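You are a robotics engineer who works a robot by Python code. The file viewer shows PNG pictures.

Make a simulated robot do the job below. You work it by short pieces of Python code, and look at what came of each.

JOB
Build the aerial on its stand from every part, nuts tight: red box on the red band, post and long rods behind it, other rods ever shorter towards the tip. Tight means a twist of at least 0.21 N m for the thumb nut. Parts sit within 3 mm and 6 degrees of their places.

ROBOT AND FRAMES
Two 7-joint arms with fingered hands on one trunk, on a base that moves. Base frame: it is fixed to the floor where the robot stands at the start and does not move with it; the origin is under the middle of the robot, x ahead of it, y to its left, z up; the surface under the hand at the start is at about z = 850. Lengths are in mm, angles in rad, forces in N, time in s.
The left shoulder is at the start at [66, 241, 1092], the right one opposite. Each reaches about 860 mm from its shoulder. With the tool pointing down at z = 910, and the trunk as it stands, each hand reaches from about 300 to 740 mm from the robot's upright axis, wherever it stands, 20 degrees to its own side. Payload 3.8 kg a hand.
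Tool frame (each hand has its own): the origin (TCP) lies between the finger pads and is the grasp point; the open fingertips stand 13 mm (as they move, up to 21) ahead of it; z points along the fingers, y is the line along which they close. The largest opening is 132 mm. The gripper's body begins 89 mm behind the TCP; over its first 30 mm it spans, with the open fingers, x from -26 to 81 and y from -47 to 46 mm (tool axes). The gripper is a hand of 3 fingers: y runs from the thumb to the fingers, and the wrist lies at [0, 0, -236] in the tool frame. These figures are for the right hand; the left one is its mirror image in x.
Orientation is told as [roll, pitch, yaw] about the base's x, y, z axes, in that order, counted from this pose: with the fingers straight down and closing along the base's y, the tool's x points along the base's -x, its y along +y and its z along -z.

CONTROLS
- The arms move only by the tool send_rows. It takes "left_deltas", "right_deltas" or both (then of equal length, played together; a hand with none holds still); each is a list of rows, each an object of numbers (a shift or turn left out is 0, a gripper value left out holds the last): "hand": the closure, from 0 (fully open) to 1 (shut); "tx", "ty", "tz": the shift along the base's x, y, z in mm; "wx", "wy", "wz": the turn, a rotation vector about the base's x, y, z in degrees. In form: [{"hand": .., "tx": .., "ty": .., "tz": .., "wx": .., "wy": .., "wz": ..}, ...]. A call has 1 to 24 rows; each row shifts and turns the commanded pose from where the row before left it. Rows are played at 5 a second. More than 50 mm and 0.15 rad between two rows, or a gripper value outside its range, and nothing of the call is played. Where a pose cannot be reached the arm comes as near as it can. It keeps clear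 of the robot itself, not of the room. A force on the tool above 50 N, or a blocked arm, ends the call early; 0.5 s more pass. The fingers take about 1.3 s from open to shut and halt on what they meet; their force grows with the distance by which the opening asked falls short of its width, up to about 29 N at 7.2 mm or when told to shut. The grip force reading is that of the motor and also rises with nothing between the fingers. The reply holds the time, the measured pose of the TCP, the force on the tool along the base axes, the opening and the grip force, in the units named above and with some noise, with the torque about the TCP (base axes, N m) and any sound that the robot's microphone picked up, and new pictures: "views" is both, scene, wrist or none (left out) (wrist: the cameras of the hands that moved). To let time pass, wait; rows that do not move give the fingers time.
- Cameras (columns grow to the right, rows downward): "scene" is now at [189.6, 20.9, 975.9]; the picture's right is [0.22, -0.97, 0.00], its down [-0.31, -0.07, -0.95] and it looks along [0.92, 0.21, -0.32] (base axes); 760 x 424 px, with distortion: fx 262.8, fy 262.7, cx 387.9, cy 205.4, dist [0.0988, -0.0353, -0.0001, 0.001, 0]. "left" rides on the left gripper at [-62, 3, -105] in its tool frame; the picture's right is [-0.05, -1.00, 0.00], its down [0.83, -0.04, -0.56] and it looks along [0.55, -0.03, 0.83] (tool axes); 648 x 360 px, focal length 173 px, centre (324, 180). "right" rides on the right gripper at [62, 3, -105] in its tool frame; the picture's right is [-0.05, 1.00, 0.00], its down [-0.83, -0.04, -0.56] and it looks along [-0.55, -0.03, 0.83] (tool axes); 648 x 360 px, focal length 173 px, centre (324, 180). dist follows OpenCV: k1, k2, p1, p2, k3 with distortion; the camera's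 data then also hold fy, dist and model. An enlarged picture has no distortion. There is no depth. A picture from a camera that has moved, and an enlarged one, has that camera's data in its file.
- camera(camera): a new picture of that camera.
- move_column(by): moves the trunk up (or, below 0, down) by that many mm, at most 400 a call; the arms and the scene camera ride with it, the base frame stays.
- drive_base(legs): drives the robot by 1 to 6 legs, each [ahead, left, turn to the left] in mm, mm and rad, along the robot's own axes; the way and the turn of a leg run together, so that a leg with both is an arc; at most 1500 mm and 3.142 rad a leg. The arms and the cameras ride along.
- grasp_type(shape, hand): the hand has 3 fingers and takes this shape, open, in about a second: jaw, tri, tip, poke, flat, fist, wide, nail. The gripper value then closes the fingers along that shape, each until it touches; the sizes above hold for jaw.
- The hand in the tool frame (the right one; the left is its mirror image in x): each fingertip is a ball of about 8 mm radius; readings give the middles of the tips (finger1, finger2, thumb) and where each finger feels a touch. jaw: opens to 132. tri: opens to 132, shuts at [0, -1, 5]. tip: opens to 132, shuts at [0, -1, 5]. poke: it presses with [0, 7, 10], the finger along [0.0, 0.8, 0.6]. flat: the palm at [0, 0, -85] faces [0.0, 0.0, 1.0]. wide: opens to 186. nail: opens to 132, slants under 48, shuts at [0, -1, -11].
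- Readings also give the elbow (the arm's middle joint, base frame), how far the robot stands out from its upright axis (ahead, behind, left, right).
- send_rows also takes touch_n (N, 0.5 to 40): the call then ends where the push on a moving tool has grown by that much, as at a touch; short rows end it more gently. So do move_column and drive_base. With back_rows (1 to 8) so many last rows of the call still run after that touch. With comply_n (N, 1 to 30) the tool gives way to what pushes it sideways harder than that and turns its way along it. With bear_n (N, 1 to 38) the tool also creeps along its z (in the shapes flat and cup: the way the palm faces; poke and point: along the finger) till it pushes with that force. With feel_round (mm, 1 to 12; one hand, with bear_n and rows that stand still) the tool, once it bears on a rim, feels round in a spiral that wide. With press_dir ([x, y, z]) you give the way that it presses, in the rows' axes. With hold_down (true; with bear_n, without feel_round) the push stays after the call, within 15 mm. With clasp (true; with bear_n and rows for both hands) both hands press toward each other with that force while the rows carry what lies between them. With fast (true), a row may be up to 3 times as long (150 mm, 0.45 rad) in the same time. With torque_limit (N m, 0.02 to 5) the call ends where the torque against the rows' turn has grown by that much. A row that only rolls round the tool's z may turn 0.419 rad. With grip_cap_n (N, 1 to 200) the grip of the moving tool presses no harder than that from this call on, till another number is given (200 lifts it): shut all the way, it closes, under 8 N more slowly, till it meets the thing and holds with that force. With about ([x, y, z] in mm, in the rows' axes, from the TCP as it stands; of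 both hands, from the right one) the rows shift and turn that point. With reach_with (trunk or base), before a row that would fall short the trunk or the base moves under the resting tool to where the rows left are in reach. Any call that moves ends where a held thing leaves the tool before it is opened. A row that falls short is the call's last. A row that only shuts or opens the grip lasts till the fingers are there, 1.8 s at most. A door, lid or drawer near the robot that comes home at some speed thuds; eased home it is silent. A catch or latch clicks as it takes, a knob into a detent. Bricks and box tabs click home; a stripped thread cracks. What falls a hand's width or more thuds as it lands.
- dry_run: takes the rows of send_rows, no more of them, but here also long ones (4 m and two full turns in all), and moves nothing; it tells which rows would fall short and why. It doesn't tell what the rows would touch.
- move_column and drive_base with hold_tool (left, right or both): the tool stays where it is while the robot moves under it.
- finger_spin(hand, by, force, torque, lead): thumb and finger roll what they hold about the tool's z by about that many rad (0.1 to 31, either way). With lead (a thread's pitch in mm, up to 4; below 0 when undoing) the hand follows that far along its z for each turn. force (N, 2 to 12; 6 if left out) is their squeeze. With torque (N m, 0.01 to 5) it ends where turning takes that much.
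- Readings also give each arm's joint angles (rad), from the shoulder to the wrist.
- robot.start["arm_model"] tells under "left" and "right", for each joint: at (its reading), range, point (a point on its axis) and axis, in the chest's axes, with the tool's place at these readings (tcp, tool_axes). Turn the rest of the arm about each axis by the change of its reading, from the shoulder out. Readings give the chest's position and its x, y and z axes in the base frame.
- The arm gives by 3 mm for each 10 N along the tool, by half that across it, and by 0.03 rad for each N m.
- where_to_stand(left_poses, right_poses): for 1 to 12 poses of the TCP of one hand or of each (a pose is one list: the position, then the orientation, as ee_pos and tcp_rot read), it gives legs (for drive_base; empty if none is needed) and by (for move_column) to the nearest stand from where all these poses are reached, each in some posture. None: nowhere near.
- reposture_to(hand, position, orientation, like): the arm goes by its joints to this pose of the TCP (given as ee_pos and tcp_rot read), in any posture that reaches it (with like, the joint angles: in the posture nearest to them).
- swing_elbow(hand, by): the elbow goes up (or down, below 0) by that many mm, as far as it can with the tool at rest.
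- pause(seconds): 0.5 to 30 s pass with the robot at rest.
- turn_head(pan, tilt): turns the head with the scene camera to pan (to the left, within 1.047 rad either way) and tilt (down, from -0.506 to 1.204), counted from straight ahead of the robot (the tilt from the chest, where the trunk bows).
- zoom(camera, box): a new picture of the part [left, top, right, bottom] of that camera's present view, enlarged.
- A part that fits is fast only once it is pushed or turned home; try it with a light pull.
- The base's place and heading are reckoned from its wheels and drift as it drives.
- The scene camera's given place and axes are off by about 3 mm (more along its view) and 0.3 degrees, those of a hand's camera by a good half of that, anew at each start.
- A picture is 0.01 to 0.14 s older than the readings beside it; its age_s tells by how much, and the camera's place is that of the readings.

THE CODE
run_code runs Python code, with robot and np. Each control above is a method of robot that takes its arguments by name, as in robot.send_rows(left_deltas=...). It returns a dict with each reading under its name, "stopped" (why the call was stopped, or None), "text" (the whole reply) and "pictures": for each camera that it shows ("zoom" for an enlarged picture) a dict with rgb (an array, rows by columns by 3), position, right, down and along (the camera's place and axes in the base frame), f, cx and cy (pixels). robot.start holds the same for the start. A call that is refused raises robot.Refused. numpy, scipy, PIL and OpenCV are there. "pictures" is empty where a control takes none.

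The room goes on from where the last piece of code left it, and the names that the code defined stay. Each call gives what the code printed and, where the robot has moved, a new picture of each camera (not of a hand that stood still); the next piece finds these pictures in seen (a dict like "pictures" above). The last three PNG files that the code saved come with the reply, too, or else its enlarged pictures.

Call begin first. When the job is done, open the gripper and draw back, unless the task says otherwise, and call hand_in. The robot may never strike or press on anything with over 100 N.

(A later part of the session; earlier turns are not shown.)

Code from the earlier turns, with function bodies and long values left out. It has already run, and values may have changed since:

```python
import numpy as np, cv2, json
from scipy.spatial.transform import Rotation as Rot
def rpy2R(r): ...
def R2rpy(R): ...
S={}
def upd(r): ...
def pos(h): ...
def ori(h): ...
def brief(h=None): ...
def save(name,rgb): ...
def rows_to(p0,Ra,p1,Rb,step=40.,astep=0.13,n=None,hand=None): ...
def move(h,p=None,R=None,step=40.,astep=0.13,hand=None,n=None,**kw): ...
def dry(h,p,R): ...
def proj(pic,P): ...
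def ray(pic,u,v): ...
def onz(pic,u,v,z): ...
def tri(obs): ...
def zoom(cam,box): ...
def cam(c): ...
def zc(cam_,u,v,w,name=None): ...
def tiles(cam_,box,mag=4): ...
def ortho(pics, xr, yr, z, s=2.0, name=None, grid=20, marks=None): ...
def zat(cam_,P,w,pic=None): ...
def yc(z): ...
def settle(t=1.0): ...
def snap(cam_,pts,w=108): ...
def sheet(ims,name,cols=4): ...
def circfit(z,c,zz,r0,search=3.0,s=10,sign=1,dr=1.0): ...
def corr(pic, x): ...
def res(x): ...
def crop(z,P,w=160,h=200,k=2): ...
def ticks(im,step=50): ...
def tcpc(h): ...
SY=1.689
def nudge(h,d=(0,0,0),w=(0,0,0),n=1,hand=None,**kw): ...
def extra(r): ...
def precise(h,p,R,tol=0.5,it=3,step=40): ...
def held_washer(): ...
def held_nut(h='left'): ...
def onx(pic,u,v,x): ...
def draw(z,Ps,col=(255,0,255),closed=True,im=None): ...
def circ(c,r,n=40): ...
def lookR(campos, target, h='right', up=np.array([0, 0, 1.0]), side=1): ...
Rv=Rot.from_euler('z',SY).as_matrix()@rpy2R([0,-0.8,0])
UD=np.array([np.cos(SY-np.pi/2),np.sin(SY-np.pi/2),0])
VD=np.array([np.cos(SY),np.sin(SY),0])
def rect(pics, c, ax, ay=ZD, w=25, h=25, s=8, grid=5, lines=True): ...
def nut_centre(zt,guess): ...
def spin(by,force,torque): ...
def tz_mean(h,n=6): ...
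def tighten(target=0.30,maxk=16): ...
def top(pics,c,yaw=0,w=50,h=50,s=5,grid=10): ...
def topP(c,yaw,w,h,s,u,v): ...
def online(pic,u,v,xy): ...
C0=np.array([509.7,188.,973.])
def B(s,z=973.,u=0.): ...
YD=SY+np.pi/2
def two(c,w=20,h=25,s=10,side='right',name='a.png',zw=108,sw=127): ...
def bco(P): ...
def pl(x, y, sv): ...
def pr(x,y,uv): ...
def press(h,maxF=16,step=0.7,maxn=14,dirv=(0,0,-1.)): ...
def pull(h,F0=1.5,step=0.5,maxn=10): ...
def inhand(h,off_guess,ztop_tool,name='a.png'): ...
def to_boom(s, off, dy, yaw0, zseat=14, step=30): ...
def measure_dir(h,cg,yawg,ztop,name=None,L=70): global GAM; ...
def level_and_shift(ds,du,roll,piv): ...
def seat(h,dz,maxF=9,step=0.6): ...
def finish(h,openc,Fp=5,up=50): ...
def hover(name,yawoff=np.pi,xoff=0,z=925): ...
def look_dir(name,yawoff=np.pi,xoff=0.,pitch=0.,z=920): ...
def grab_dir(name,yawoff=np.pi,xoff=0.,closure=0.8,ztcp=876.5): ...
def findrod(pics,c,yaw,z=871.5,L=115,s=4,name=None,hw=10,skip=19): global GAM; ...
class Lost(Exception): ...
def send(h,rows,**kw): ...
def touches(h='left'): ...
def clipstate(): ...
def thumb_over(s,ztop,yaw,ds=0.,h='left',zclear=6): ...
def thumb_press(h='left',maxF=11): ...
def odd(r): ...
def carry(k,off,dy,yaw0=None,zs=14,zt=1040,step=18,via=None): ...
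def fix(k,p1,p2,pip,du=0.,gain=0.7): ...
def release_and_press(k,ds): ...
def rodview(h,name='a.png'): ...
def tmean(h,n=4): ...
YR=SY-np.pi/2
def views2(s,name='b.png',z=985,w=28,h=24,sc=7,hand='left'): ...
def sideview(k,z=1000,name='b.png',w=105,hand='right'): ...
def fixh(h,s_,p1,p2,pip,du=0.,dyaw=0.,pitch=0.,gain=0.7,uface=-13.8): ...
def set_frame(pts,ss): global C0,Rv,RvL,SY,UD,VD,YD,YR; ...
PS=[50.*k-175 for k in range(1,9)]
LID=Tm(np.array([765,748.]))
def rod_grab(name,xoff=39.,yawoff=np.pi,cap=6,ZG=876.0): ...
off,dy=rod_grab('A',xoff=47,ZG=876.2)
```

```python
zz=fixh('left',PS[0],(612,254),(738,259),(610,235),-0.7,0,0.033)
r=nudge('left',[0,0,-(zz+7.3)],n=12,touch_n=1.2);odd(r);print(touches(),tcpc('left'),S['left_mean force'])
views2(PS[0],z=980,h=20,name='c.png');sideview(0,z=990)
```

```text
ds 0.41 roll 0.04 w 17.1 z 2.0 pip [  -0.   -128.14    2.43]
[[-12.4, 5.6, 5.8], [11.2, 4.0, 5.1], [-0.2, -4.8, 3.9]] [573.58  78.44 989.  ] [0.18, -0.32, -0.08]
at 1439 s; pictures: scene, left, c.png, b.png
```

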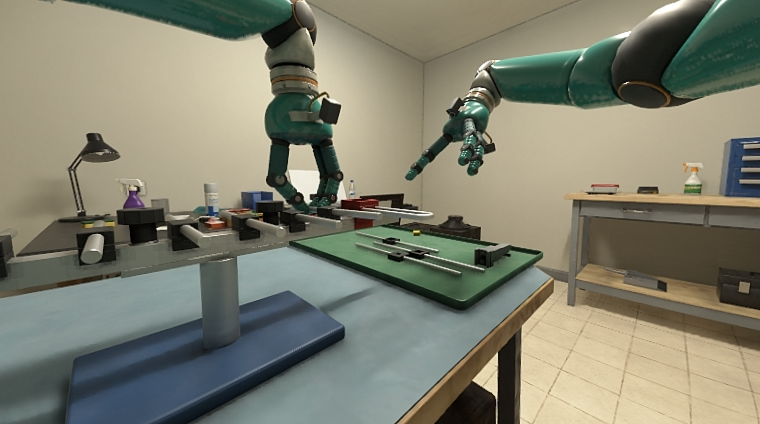

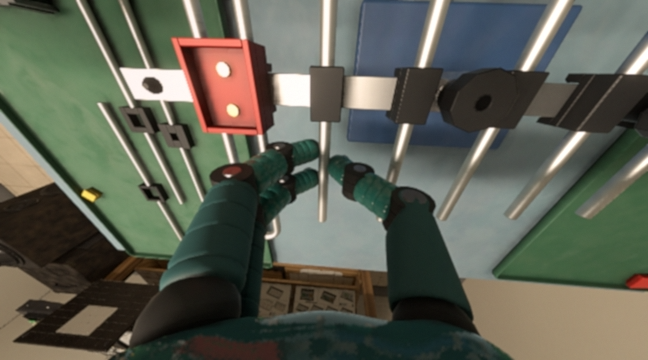

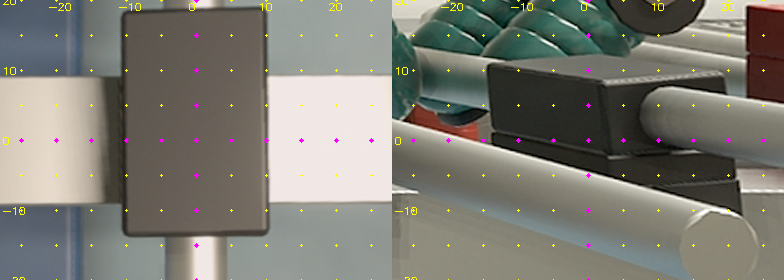

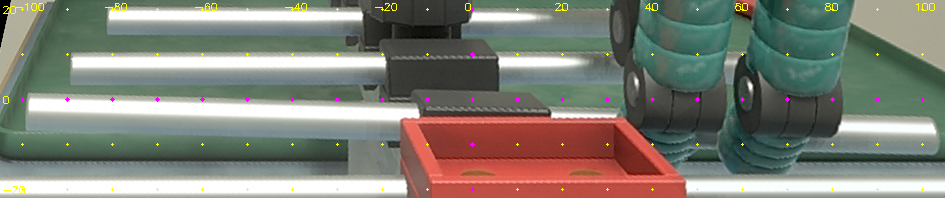

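```python
nudge('left',[0,0,-0.7])
r=send('left',[{'hand':0.86}],grip_cap_n=200);odd(r);r=settle(0.5);odd(r)
nudge('left',[0,0,60],n=6);settle(0.5)
views2(PS[0],z=980,h=20,name='c.png');sideview(0,z=990)
```

```text
at 1443 s; pictures: scene, left, c.png, b.png
```

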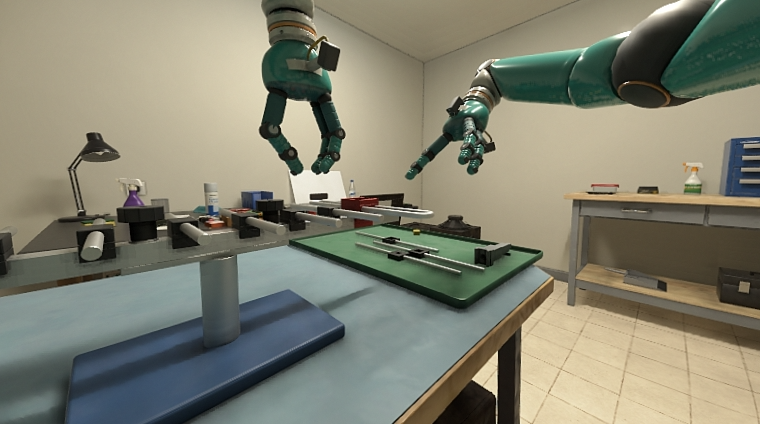

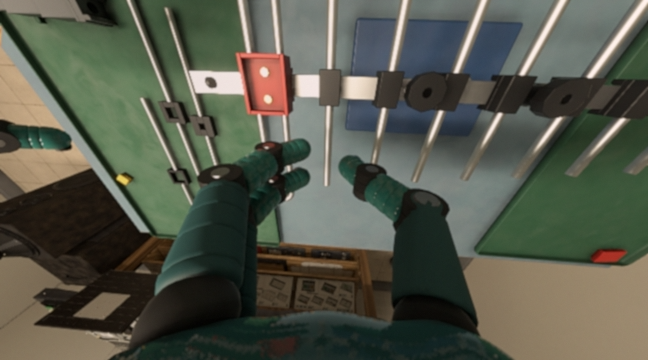

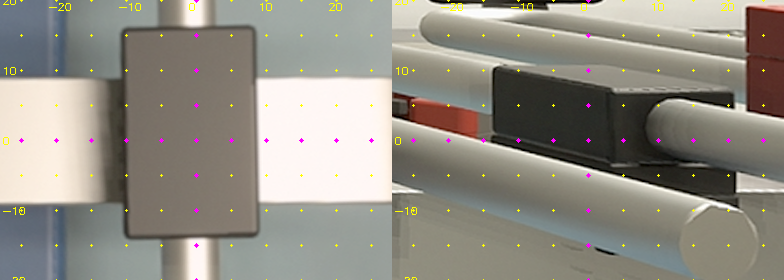

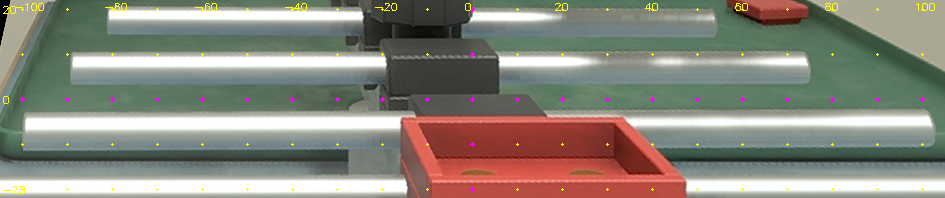

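```python
print(dry('left',B(PS[0],1000,75),[0,0,SY+np.pi])[:200])
send('left',[{'hand':0.0}])
thumb_over(PS[0],987.5,SY+np.pi,0)
ok=thumb_press()
nudge('left',[0,0,60],n=5);settle(0.5)
sideview(0,z=990)
```

```text
every row is in reach
left fingertips at the last pose, as now bent (base frame): [[620.0, 71.0, 994.0], [618.0, 95.0, 993.0], [583.0, 79.0, 994.0]]
STOPPED: stopped in row 10 (left hand): the force on the tool changed by as much as was asked; the commanded pose now l
[ 599.43   78.7  1000.54] [-0.43, -0.34, 0.54] [-, -, [-0.4, -75.6, 11.2]]
0 1000.4 [-0.34 -0.67  1.51]
1 1000.3 [-0.16 -0.31  2.  ]
   >> ['heard: snap']
2 999.6 [-0.3   0.16  3.13]
3 999.8 [0.52 0.   4.35]
snap [-, -, [0.1, -74.9, 10.8]]
at 1463 s; pictures: scene, left, b.png
```

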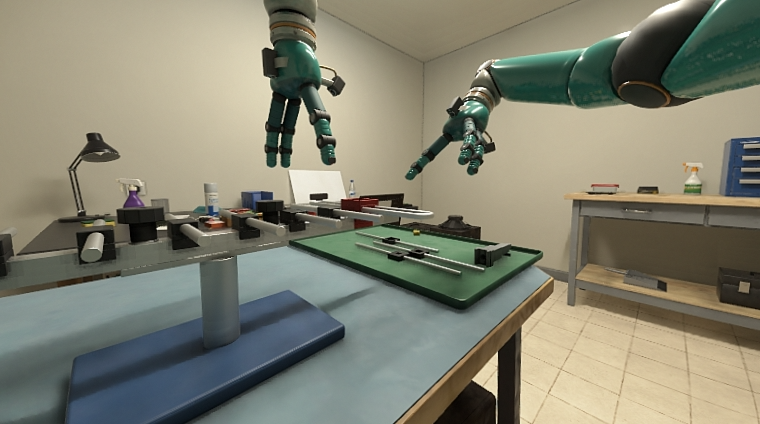

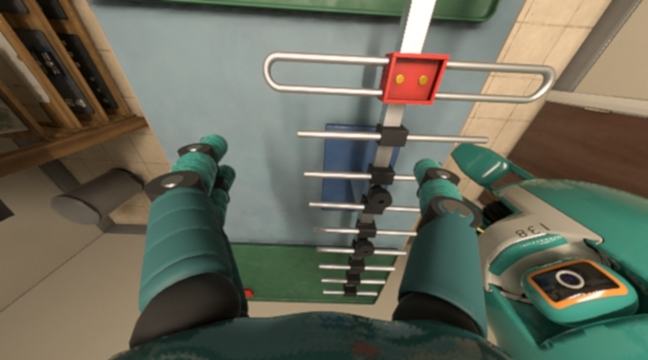

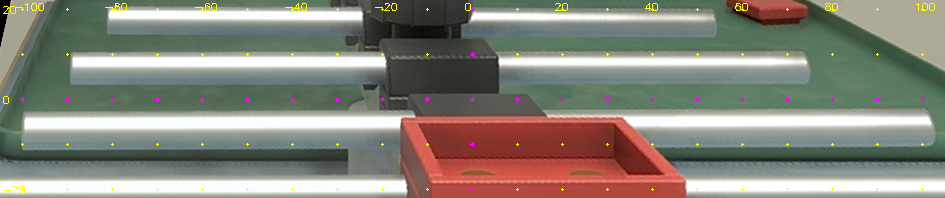

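```python
move('right',B(-380,1090,-90),[0,0,0.0],step=30,astep=0.12)
move('left',[620,500,1060],[0,0,4.2],step=30)
r=upd(robot.move_column(by=-35,hold_tool='left'));print(r['stopped'],S['chest position'],S['chest axes'],S['trunk travel left (down, up)']);brief()
for y in (0.29,0.29+np.pi/2,0.29-np.pi/2): print('lid',dry('left',[*LID,868],[0,0,np.pi+y])[:200])
move('left',[LID[0]-25,LID[1]-10,930],[0,0,np.pi+0.29],step=30);settle(1);brief('left')
upd(robot.turn_head(pan=1.0,tilt=0.1))
a=snap('left',[[*LID,865]])[0];b=snap('scene',[[*LID,860]],127)[0]
cb=crop(b,[*LID,860],140,100,4)
sheet([top(a,[*LID,865],0.29,40,40,5,10),ticks(cb['rgb'])],'a.png',2)
```

```text
None [69.7, 294.5, 1092.0] [[0.8632, -0.2777, -0.4216], [0.3062, 0.952, 0.0], [0.4014, -0.1291, 0.9068]] [-388.0, 93.0]
left pos [620.9, 500.2, 1062.7] rot [0.001, 0.004, -2.084] F [-0.3, 0.5, -0.6] T [-0.01, 0.01, -0.07] gap 131.1 gf 0.1 stopped None
right pos [471.4, -192.9, 1056.0] rot [-0.004, -0.003, 0.004] F [-0.6, 0.6, -0.3] T [-0.01, 0.02, 0.01] gap 131.6 gf 0.1 stopped None
lid left hand would fall short: row 4 (row 4: the arm is stretched; short by 4.0 mm and 0.017 rad; the last pose is in reach with the trunk moved by -50.0 mm; with reach_with the robot looks for a place f
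lid left hand would fall short: row 4 (row 4: the arm is stretched; short by 5.0 mm and 0.017 rad; the last pose is in reach with the trunk moved by -50.0 mm; with reach_with the robot looks for a place f
lid left hand would fall short: row 8 (row 8: joint 7 at its end (1 is at the shoulder); short by 6.0 mm and 0.035 rad; another posture of the arm reaches the last pose; with reach_with the robot looks fo
left pos [734.0, 746.9, 927.5] rot [-0.003, -0.004, -2.851] F [0.5, 0.3, 0.7] T [-0.01, 0.04, -0.02] gap 131.1 gf 0.0 stopped None
at 1476 s; pictures: scene, right, left, a.png
```

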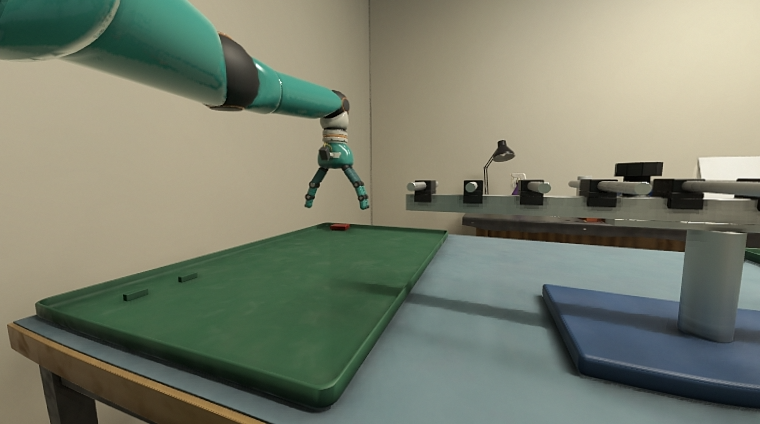

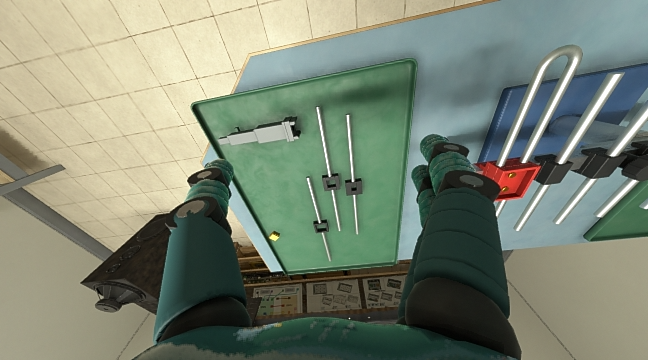

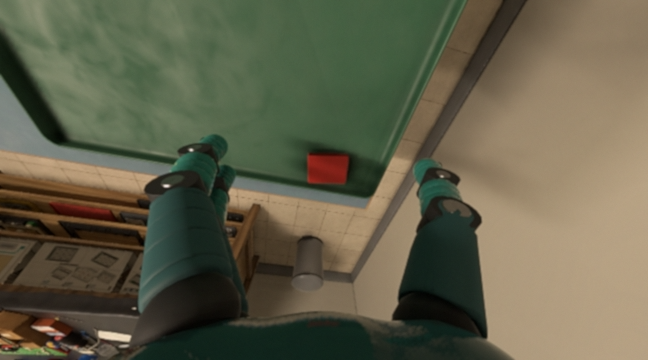

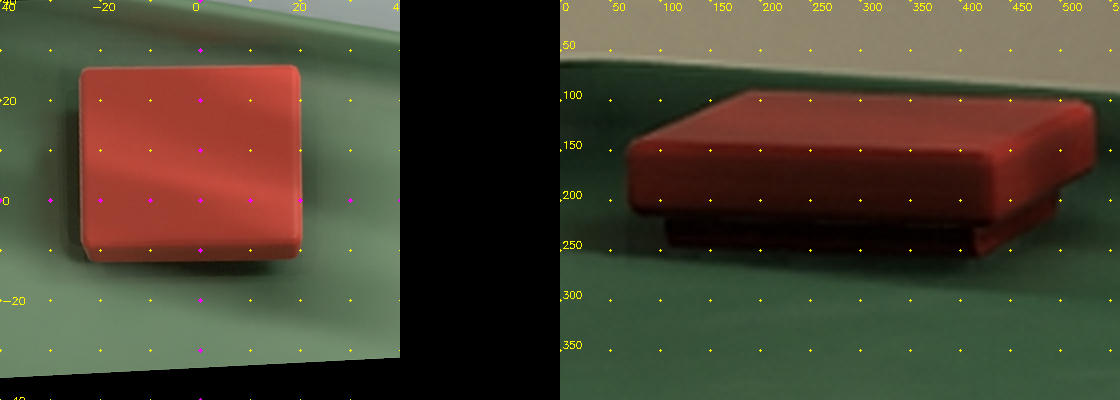

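```python
r=upd(robot.drive_base(legs=[[0,25,-0.17]],hold_tool='left'));print(r['stopped'],S['robot x, y, heading']);odd(r);settle(1)
ly=0.29+0.012
L0=LID+np.array([np.cos(ly),np.sin(ly)])*8.3+np.array([-np.sin(ly),np.cos(ly)])*2
print(dry('left',[*L0,868],[0,0,np.pi+ly])[:200])
send('left',[{'hand':0.58}])
precise('left',[*L0,895],[0,0,np.pi+ly],it=1,step=15);brief('left')
a=snap('left',[[*L0,867]],170)[0]
save('a.png',top(a,[*L0,867],ly,50,35,7,5))
```

```text
None [44.7, 330.1, -0.476]
every row is in reach
left fingertips at the last pose, as now bent (base frame): [[777.0, 688.0, 863.0], [800.0, 695.0, 863.0], [744.0, 834.0, 863.0]]
left pos [767.5, 759.9, 895.1] rot [0.0, 0.002, -2.833] F [0.1, 0.2, -0.2] T [-0.02, -0.04, 0.0] gap 55.4 gf 0.1 stopped None
at 1484 s; pictures: scene, right, left, a.png
```

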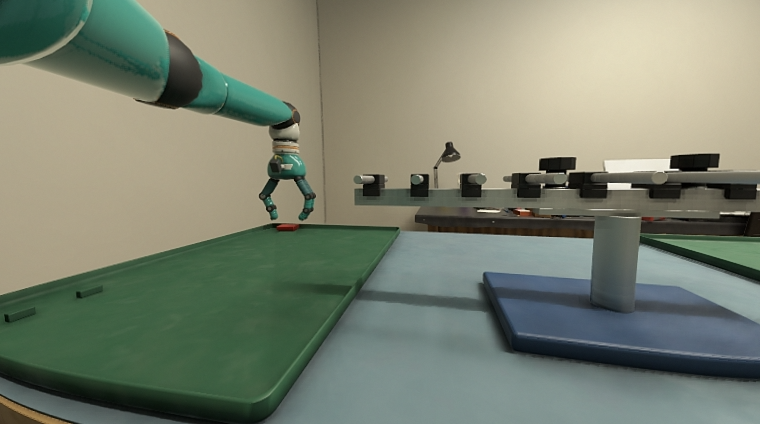

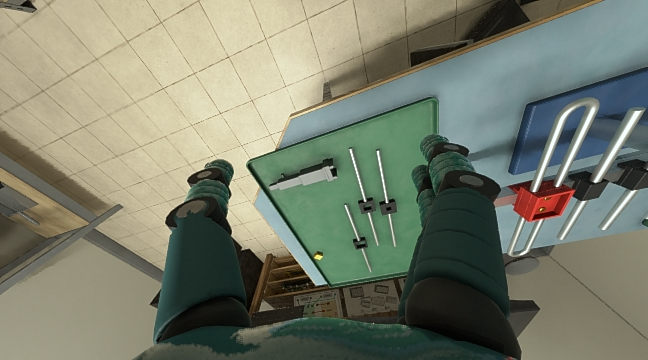

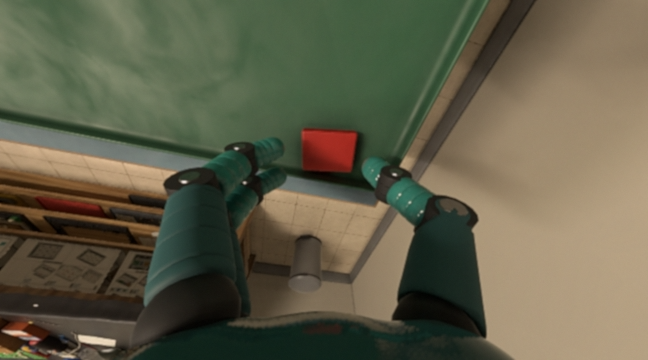

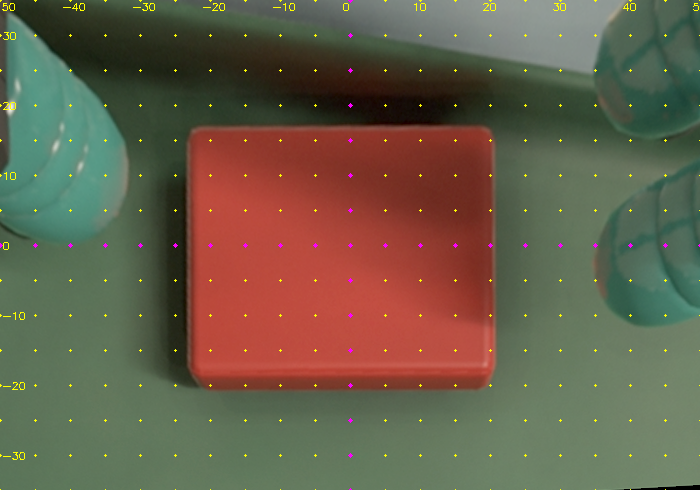

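```python
fw=np.array([np.cos(ly),np.sin(ly)]);lf=np.array([-np.sin(ly),np.cos(ly)])
LC=L0-0.9*fw+1.2*lf
send('left',[{'hand':0.60}])
precise('left',[*(LC-3*fw),884],[0,0,np.pi+ly],it=2,step=8)
r=nudge('left',[0,0,-18],n=16,touch_n=1.5);print(touches(),tcpc('left'),pos('left'),S['left_mean force'])
r=send('left',[{'hand':1.0}],grip_cap_n=10);print(touches(),S['left_finger_gap'],S['left_finger_force'],S['left_mean force'])
zL=0.5*(tcpc('left')[2]+pos('left')[2]);print(zL)
nudge('left',[0,0,8],n=3);print(touches());settle(3);print(touches())
t=tcpc('left');R=ori('left');cc=t+[0,0,867-zL];a=snap('left',[cc],170)[0]
save('a.png',rect(a,cc,R[:,1],R[:,0],w=40,h=30,s=7))
save('b.png',zat('scene',cc,127)['rgb'][130:290,250:510].repeat(2,0).repeat(2,1))
```

```text
STOPPED: stopped in row 16 (left hand): the force on the tool changed by as much as was asked; the commanded pose now l
None [761.58 761.6  868.87] [763.2 762.1 868.1] [-0.04, 0.0, 0.55]
[[-12.3, 23.1, 5.7], [11.4, 23.2, 5.7], [-0.2, -21.7, 3.4]] 39.9 10.2 [0.11, -0.23, 0.8]
868.5827027936907
[[-12.2, 22.1, 5.0], [10.9, 22.0, 6.2], [-0.7, -22.4, 3.6]]
[[-12.3, 22.2, 4.9], [10.7, 22.1, 4.3], [0.2, -22.2, 3.6]]
at 1500 s; pictures: scene, left, a.png, b.png
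```

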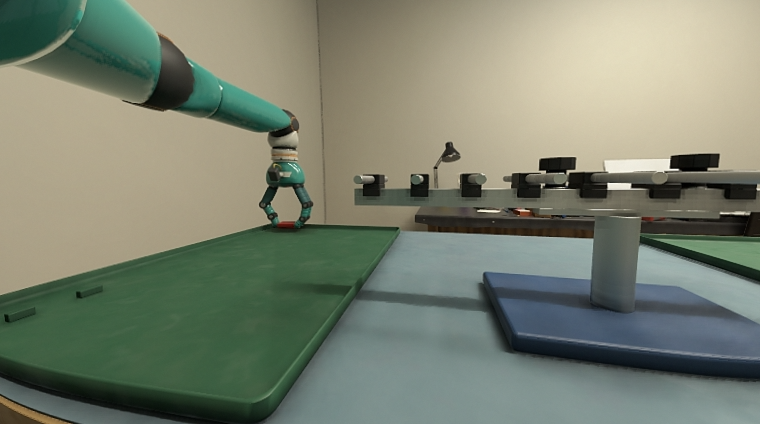

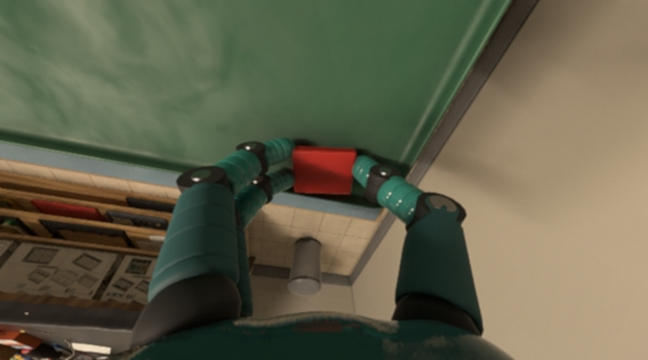

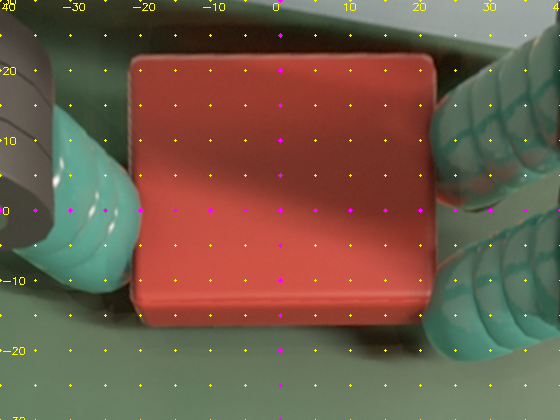

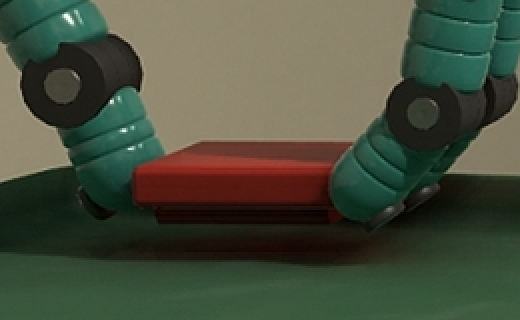

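```python
LOFF=np.array([4.5,0.35,1.6])
move('left',[*(pos('left')[:2]+[-40,-20]),930],step=15)
move('left',[560,640,960],step=20)
move('left',[540,520,1090],[0,0,np.pi-0.3],step=20);print(touches())
r=upd(robot.move_column(by=35));print(r['stopped']);odd(r)
brief();print(S['stands out'])
tgt=C0[:2]-483*UD[:2]-150*VD[:2];RP=np.array(S['robot x, y, heading']);hd=SY-np.pi/2
d=tgt-RP[:2];print(d,hd-RP[2])
move('right',pos('right')+[-20,0,30])
r=upd(robot.drive_base(legs=[[0,0,float(hd-RP[2])],[float(d@UD[:2]),float(d@VD[:2]),0]]));print(r['stopped'],S['robot x, y, heading']);odd(r)
print(touches());brief()
upd(robot.turn_head(pan=-0.1,tilt=0.2))
```

```text
[[-11.3, 21.9, 5.1], [11.3, 23.1, 5.4], [0.2, -22.9, 3.3]]
None
left pos [539.8, 518.9, 1123.9] rot [0.002, -0.007, 2.841] F [-0.1, -0.3, 1.0] T [-0.01, 0.0, -0.02] gap 39.9 gf 10.3 stopped None
right pos [391.8, -235.8, 1087.9] rot [-0.001, 0.001, -0.165] F [1.2, -0.1, -0.1] T [-0.01, 0.04, 0.02] gap 131.6 gf 0.1 stopped None
[618.0, 280.0, 612.0, 508.0]
[   5.83 -346.6 ] 0.6054331828904223
None [50.4, -18.9, 0.122]
[[-12.1, 22.0, 4.4], [10.6, 22.1, 4.2], [0.1, -21.3, 4.3]]
left pos [351.4, 415.8, 1125.2] rot [0.003, -0.006, -2.842] F [-0.6, 0.0, 0.4] T [0.01, -0.04, 0.05] gap 39.9 gf 10.0 stopped None
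right pos [638.0, -303.0, 1117.9] rot [-0.001, -0.001, 0.434] F [-0.6, 0.8, 0.1] T [0.03, -0.02, -0.01] gap 131.6 gf 0.0 stopped None
at 1516 s; pictures: scene, right, left
```

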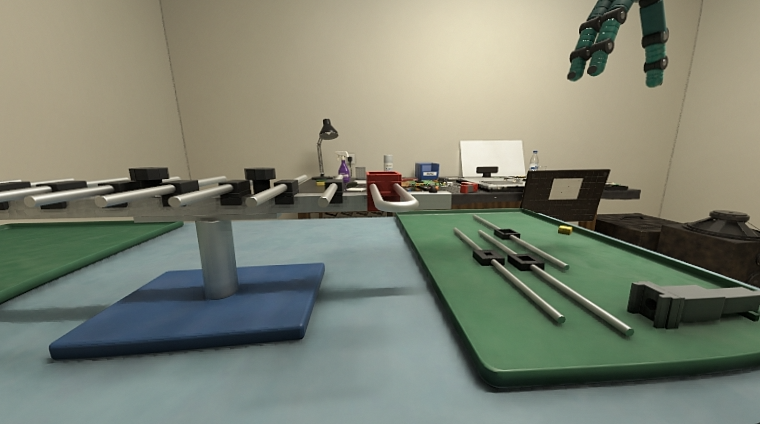

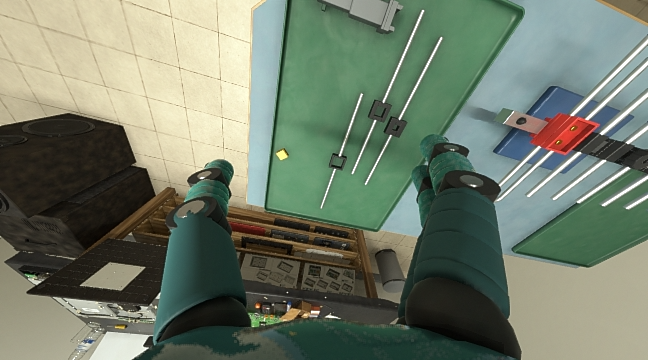

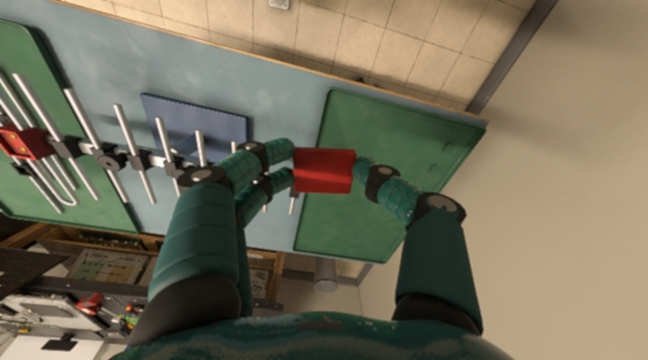

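```python
ob=[]
for s_,zz,r0 in ((50,1000.8,3.4),(-50,1000.8,3.4),(-240,975,6.0)):
    move('right',B(s_,1075,45),[0,0,YR],step=35);settle(1)
    z=snap('right',[B(s_,zz)])[0];P,r_,q=circfit(z,B(s_),zz,r0,search=12,s=5,sign=1,dr=0.6);print(s_,P,r_,q,bco(P));ob.append(P)
ob=np.array(ob);d=ob[0]-ob[2];print(np.arctan2(d[1],d[0]),np.linalg.norm(d[:2]),np.linalg.norm(ob[0]-ob[1]))
TT=tiles('right',[290,50,440,140],5)
save('a.png',rect(TT,B(-205,973),-VD,UD,w=65,h=35,s=6))
```

```text
50 [ 506.07  234.45 1000.8 ] 3.807918571737102 2.475694910505389 [ 1.14 40.15 27.8 ]
-50 [ 517.26  133.59 1000.8 ] 3.880335269223609 2.852331654742694 [ -0.79 -61.31  27.8 ]
-240 [540.1  -49.22 975.  ] 5.399999999966238 3.000518693037974 [  -1.74 -245.54    2.  ]
1.690162513831352 285.7061574538204 101.48597886802638
at 1526 s; pictures: scene, right, a.png
```

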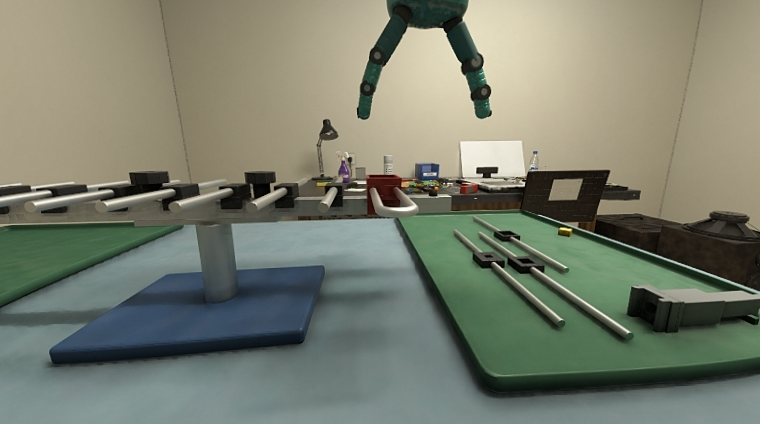

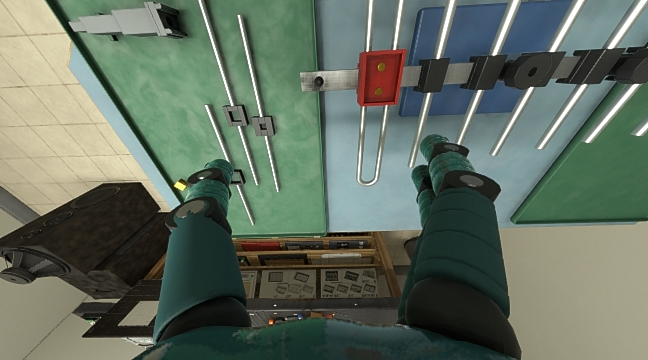

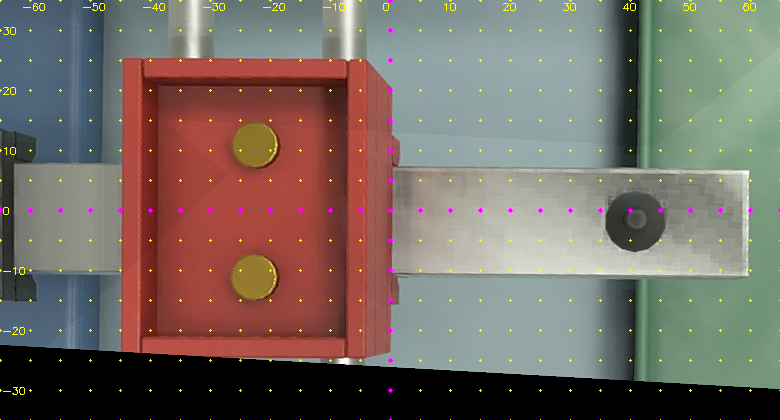

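```python
Tm,dY=set_frame(ob,[50.5,-50.5,-235]);SB=-176.4
move('right',B(-350,1060),Rv,step=30,astep=0.12);move('right',B(-350,1000),Rv,step=30);brief('right')
R=rpy2R([0,0,SY+np.pi]);tg=B(SB,995+8.3+14)-R@LOFF
move('left',B(100,1080,-20),[0,0,4.0],step=20)
print(dry('left',tg,R)[:200])
move('left',tg+[0,0,40],R,step=20,astep=0.1);precise('left',tg,R,it=1,step=10);print(touches())
upd(robot.turn_head(pan=-0.1,tilt=0.1))
two(B(SB,1000),w=32,h=24,s=7)
```

```text
frame [511.77 184.04 973.  ] 1.6907649324715788
right pos [553.7, -162.1, 998.5] rot [0.002, -0.8, 1.688] F [0.1, 0.4, -0.5] T [0.02, -0.03, 0.01] gap 131.6 gf 0.1 stopped None
every row is in reach
left fingertips at the last pose, as now bent (base frame): [[563.0, -3.0, 1016.0], [560.0, 21.0, 1016.0], [506.0, 2.0, 1017.0]]
[[-11.5, 22.2, 5.2], [10.9, 22.1, 6.1], [-0.3, -21.9, 3.5]]
at 1541 s; pictures: scene, right, left, a.png
```

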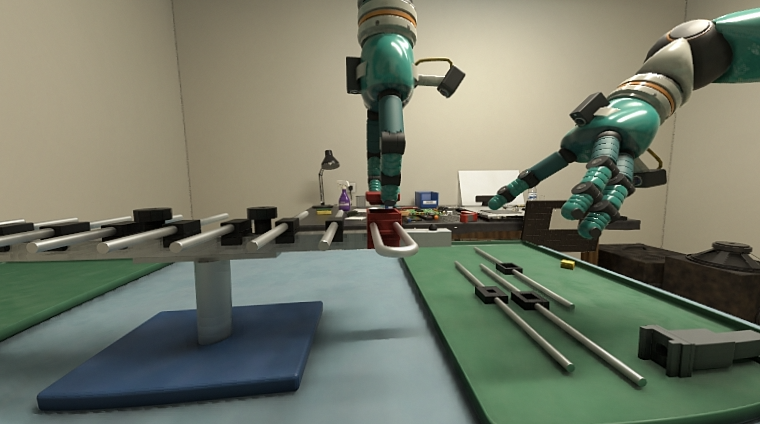

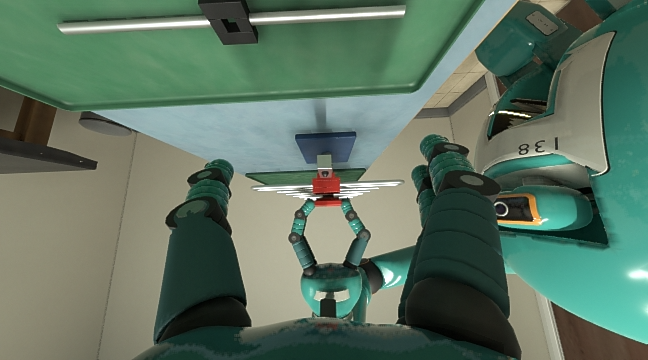

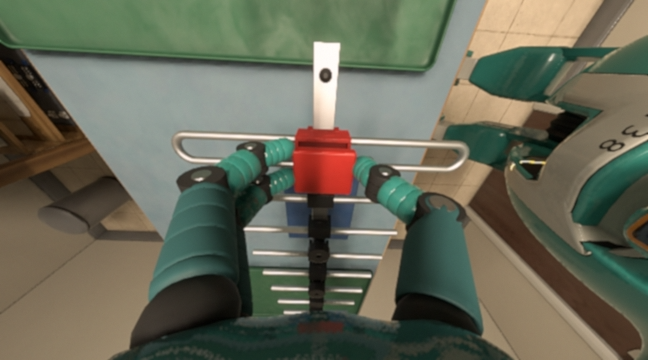

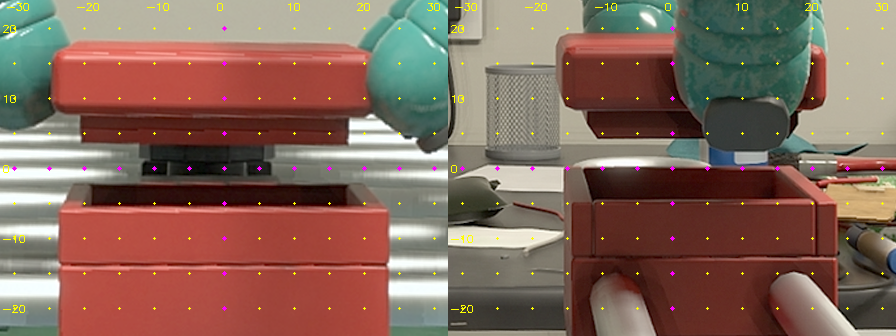

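```python
nudge('left',1.3*UD-1.4*VD+[0,0,-7.5],-0.012*VD,n=3);settle(1)
two(B(SB,997),w=32,h=16,s=7)
```

```text
at 1543 s; pictures: scene, left, a.png
```

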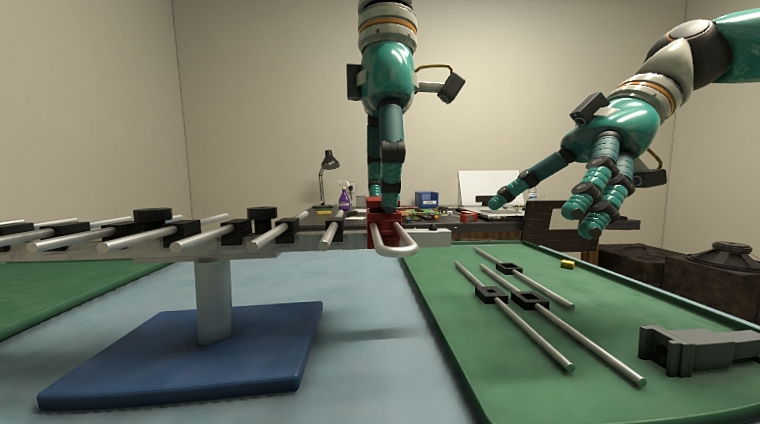

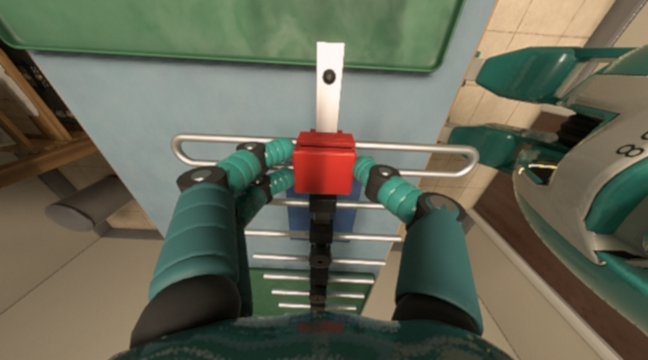

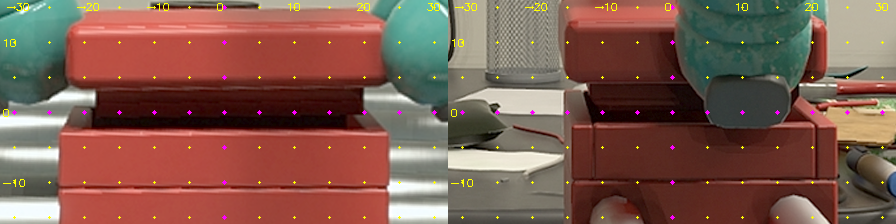

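```python
nudge('left',-0.6*UD-1.0*VD);settle(1)
two(B(SB,997),w=32,h=16,s=7)
```

```text
at 1545 s; pictures: scene, a.png
```

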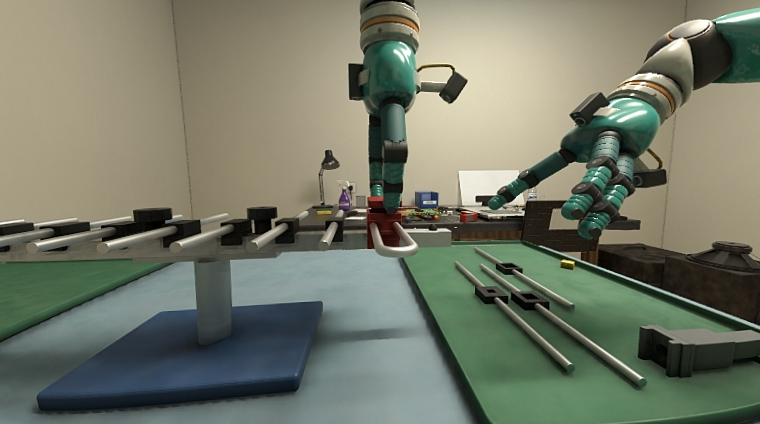

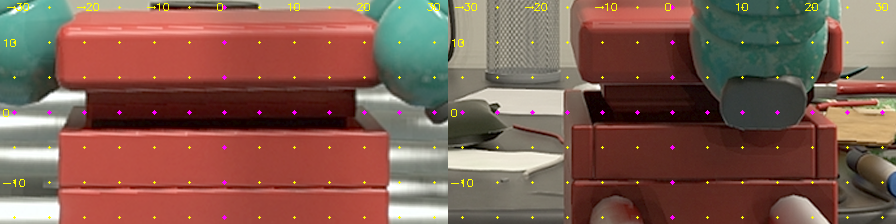

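```python
nudge('left',0.15*UD+0.45*VD)
r=nudge('left',[0,0,-8],n=12,touch_n=2);odd(r);print(touches(),tcpc('left'),S['left_mean force'])
two(B(SB,997),w=32,h=16,s=7)
```

```text
STOPPED: stopped in row 8 (left hand): the force on the tool changed by as much as was asked; the commanded pose now li
[[-11.2, 21.9, 4.3], [11.0, 21.5, 4.8], [-0.8, -22.3, 3.8]] [ 532.82    2.71 1008.44] [0.73, 0.02, 1.08]
at 1548 s; pictures: scene, left, a.png
```

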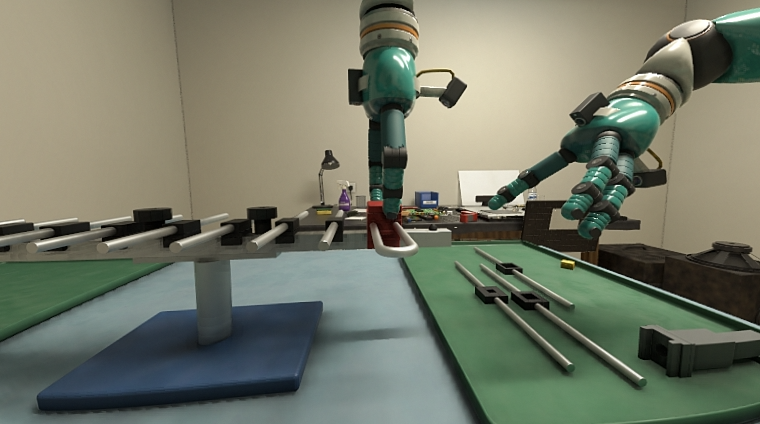

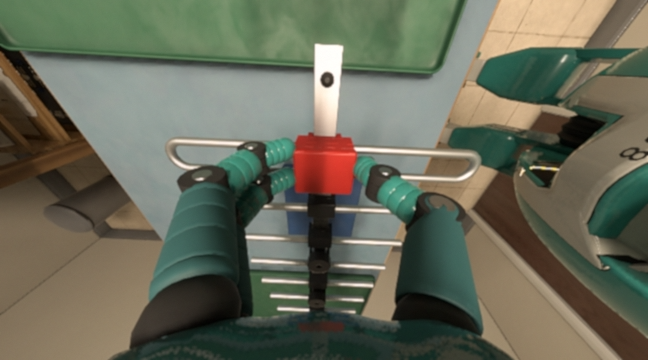

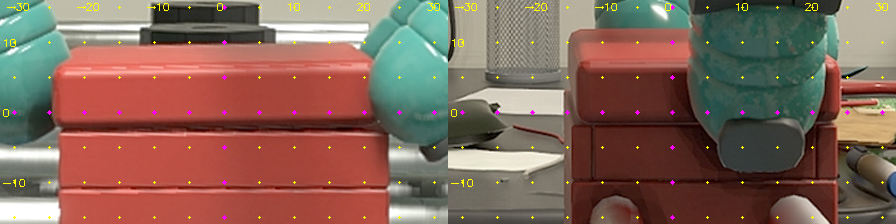

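```python
r=send('left',[{'hand':0.55}],grip_cap_n=200);odd(r);r=settle(0.5);odd(r)
nudge('left',[0,0,40],n=4)
send('left',[{'hand':0.0}])
two(B(SB,997),w=32,h=16,s=7,name='b.png')
thumb_over(SB,1004.5,SY+np.pi,0)
ok=thumb_press()
nudge('left',[0,0,55],n=5);settle(0.5)
two(B(SB,997),w=32,h=16,s=7)
```

```text
STOPPED: stopped in row 10 (left hand): the force on the tool changed by as much as was asked; the commanded pose now l
[ 606.24   18.4  1017.82] [0.14, -0.03, 1.5] [-, -, [-0.3, -75.2, 11.4]]
0 1016.7 [-0.06 -0.12  2.06]
1 1016.3 [0.36 0.13 2.36]
2 1017.0 [ 0.93 -0.14  3.76]
3 1017.0 [0.72 0.07 4.58]
4 1016.7 [0.79 0.07 4.2 ]
5 1015.1 [ 1.51 -0.33  6.02]
6 1015.2 [ 0.88 -0.43  6.98]
7 1015.9 [ 1.61 -0.11  8.58]
   >> ['heard: snap']
8 1015.9 [ 2.43  0.65 10.16]
snap [-, -, [0.9, -76.9, 10.0]]
at 1574 s; pictures: scene, left, b.png, a.png
```

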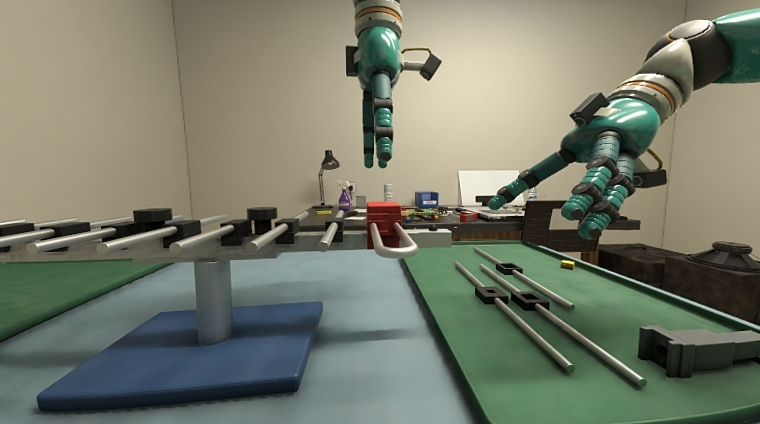

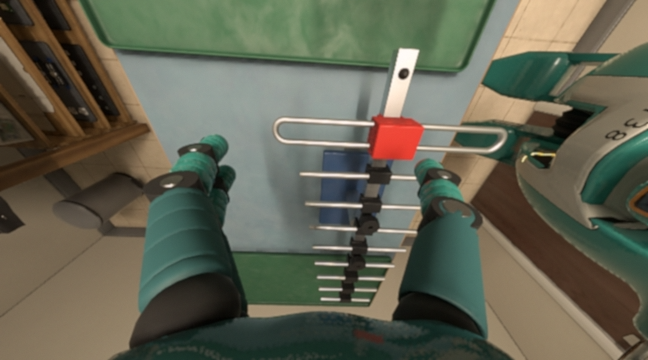

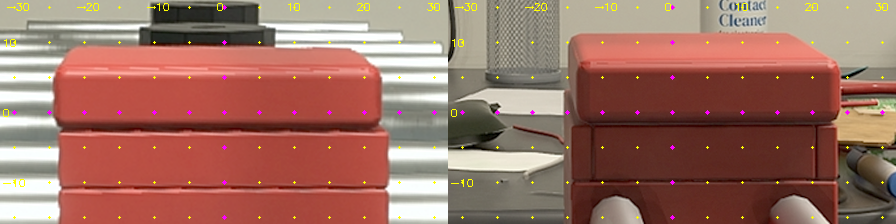

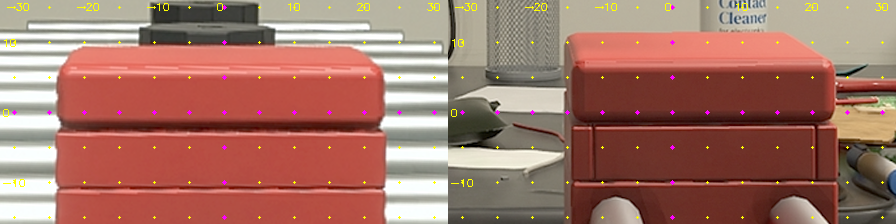

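```python
move('left',B(150,1110,-50),[0,0,YD],step=35)
PC=np.array([492,-300.]);
def RP_(yaw,pitch): return Rot.from_euler('z',yaw).as_matrix()@rpy2R([0,pitch,0])
move('right',[520,-250,1050],[0,0,0.3],step=30)
Rp=RP_(SY-np.pi,0.52);print(Rp)
print(dry('right',[*PC,872],Rp)[:200])
send('right',[{'hand':0.55}])
move('right',[*PC,1000],Rp,step=30);precise('right',[*PC,945],Rp,it=1,step=20);brief('right');print(S['right_joint angles'])
upd(robot.turn_head(pan=-0.9,tilt=0.4))
TT=tiles('right',[280,110,370,290],5)
save('a.png',rect(TT,[PC[0],PC[1]-20,882],-VD,UD,w=85,h=30,s=6))
b=snap('scene',[[PC[0],PC[1]-20,870]],140)[0];save('b.png',ticks(b['rgb']))
```

```text
[[-0.1   0.99 -0.06]
 [ 0.86  0.12  0.49]
 [ 0.5   0.   -0.87]]
every row is in reach
right fingertips at the last pose, as now bent (base frame): [[564.0, -278.0, 874.0], [567.0, -298.0, 861.0], [418.0, -306.0, 868.0]]
right pos [491.9, -299.8, 945.1] rot [0.002, 0.521, -1.454] F [-0.7, 0.0, -0.1] T [-0.01, -0.04, 0.03] gap 59.5 gf 0.0 stopped None
[1.388, 1.848, -1.208, 1.934, 2.29, -1.136, 0.258]
at 1591 s; pictures: scene, right, left, a.png, b.png
```

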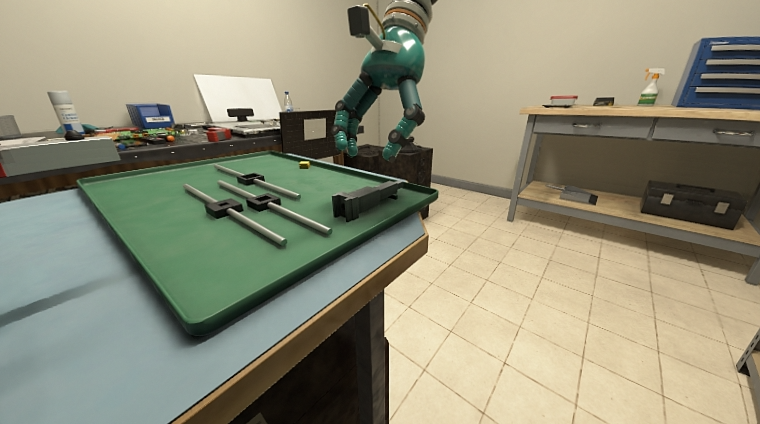

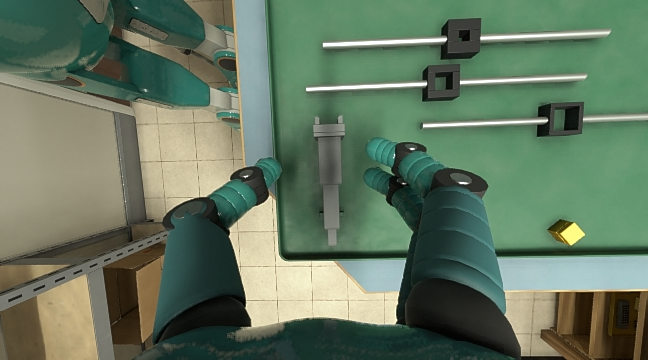

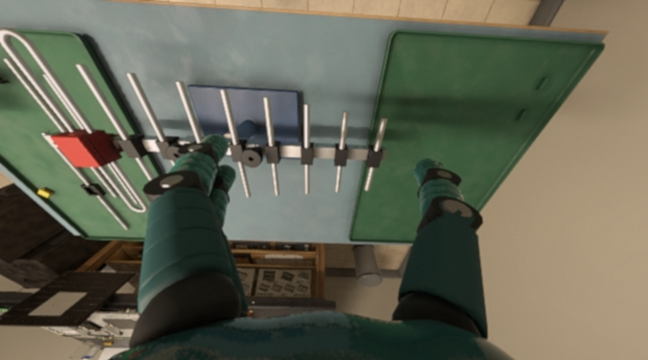

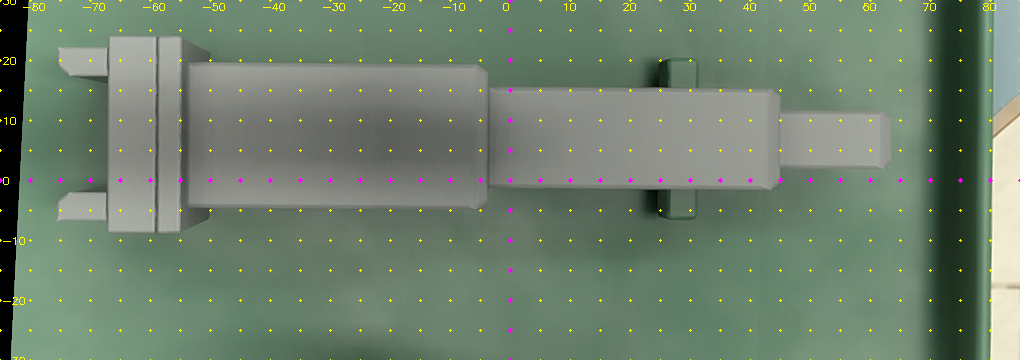

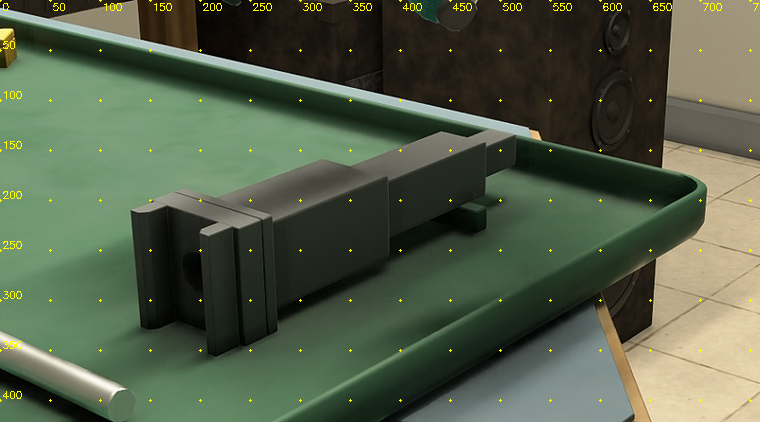

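```python
PY=SY-0.007
PB=np.array([PC[0],PC[1]-20,873.5])+30*VD+7.5*UD
Rp=RP_(PY-np.pi,0.52);tg=PB-4.6*Rp[:,2]
send('right',[{'hand':0.72}])
precise('right',tg+[0,0,25],Rp,it=2,step=15)
r=nudge('right',[0,0,-26],n=18,touch_n=1.5);settle(0.6);print(touches('right'),tcpc('right'),pos('right'),tg,S['right_mean force'])
a=snap('right',[PB],160)[0]
save('a.png',rect(a,[PB[0],PB[1],882],UD,VD,w=45,h=28,s=6))
save('b.png',zat('scene',PB,127)['rgb'])
```

```text
None [ 495.11 -291.09  877.4 ] [ 496.3 -292.7  877.5] [ 496.11 -291.59  877.49] [0.04, 0.11, 0.2]
at 1601 s; pictures: scene, right, a.png, b.png
```

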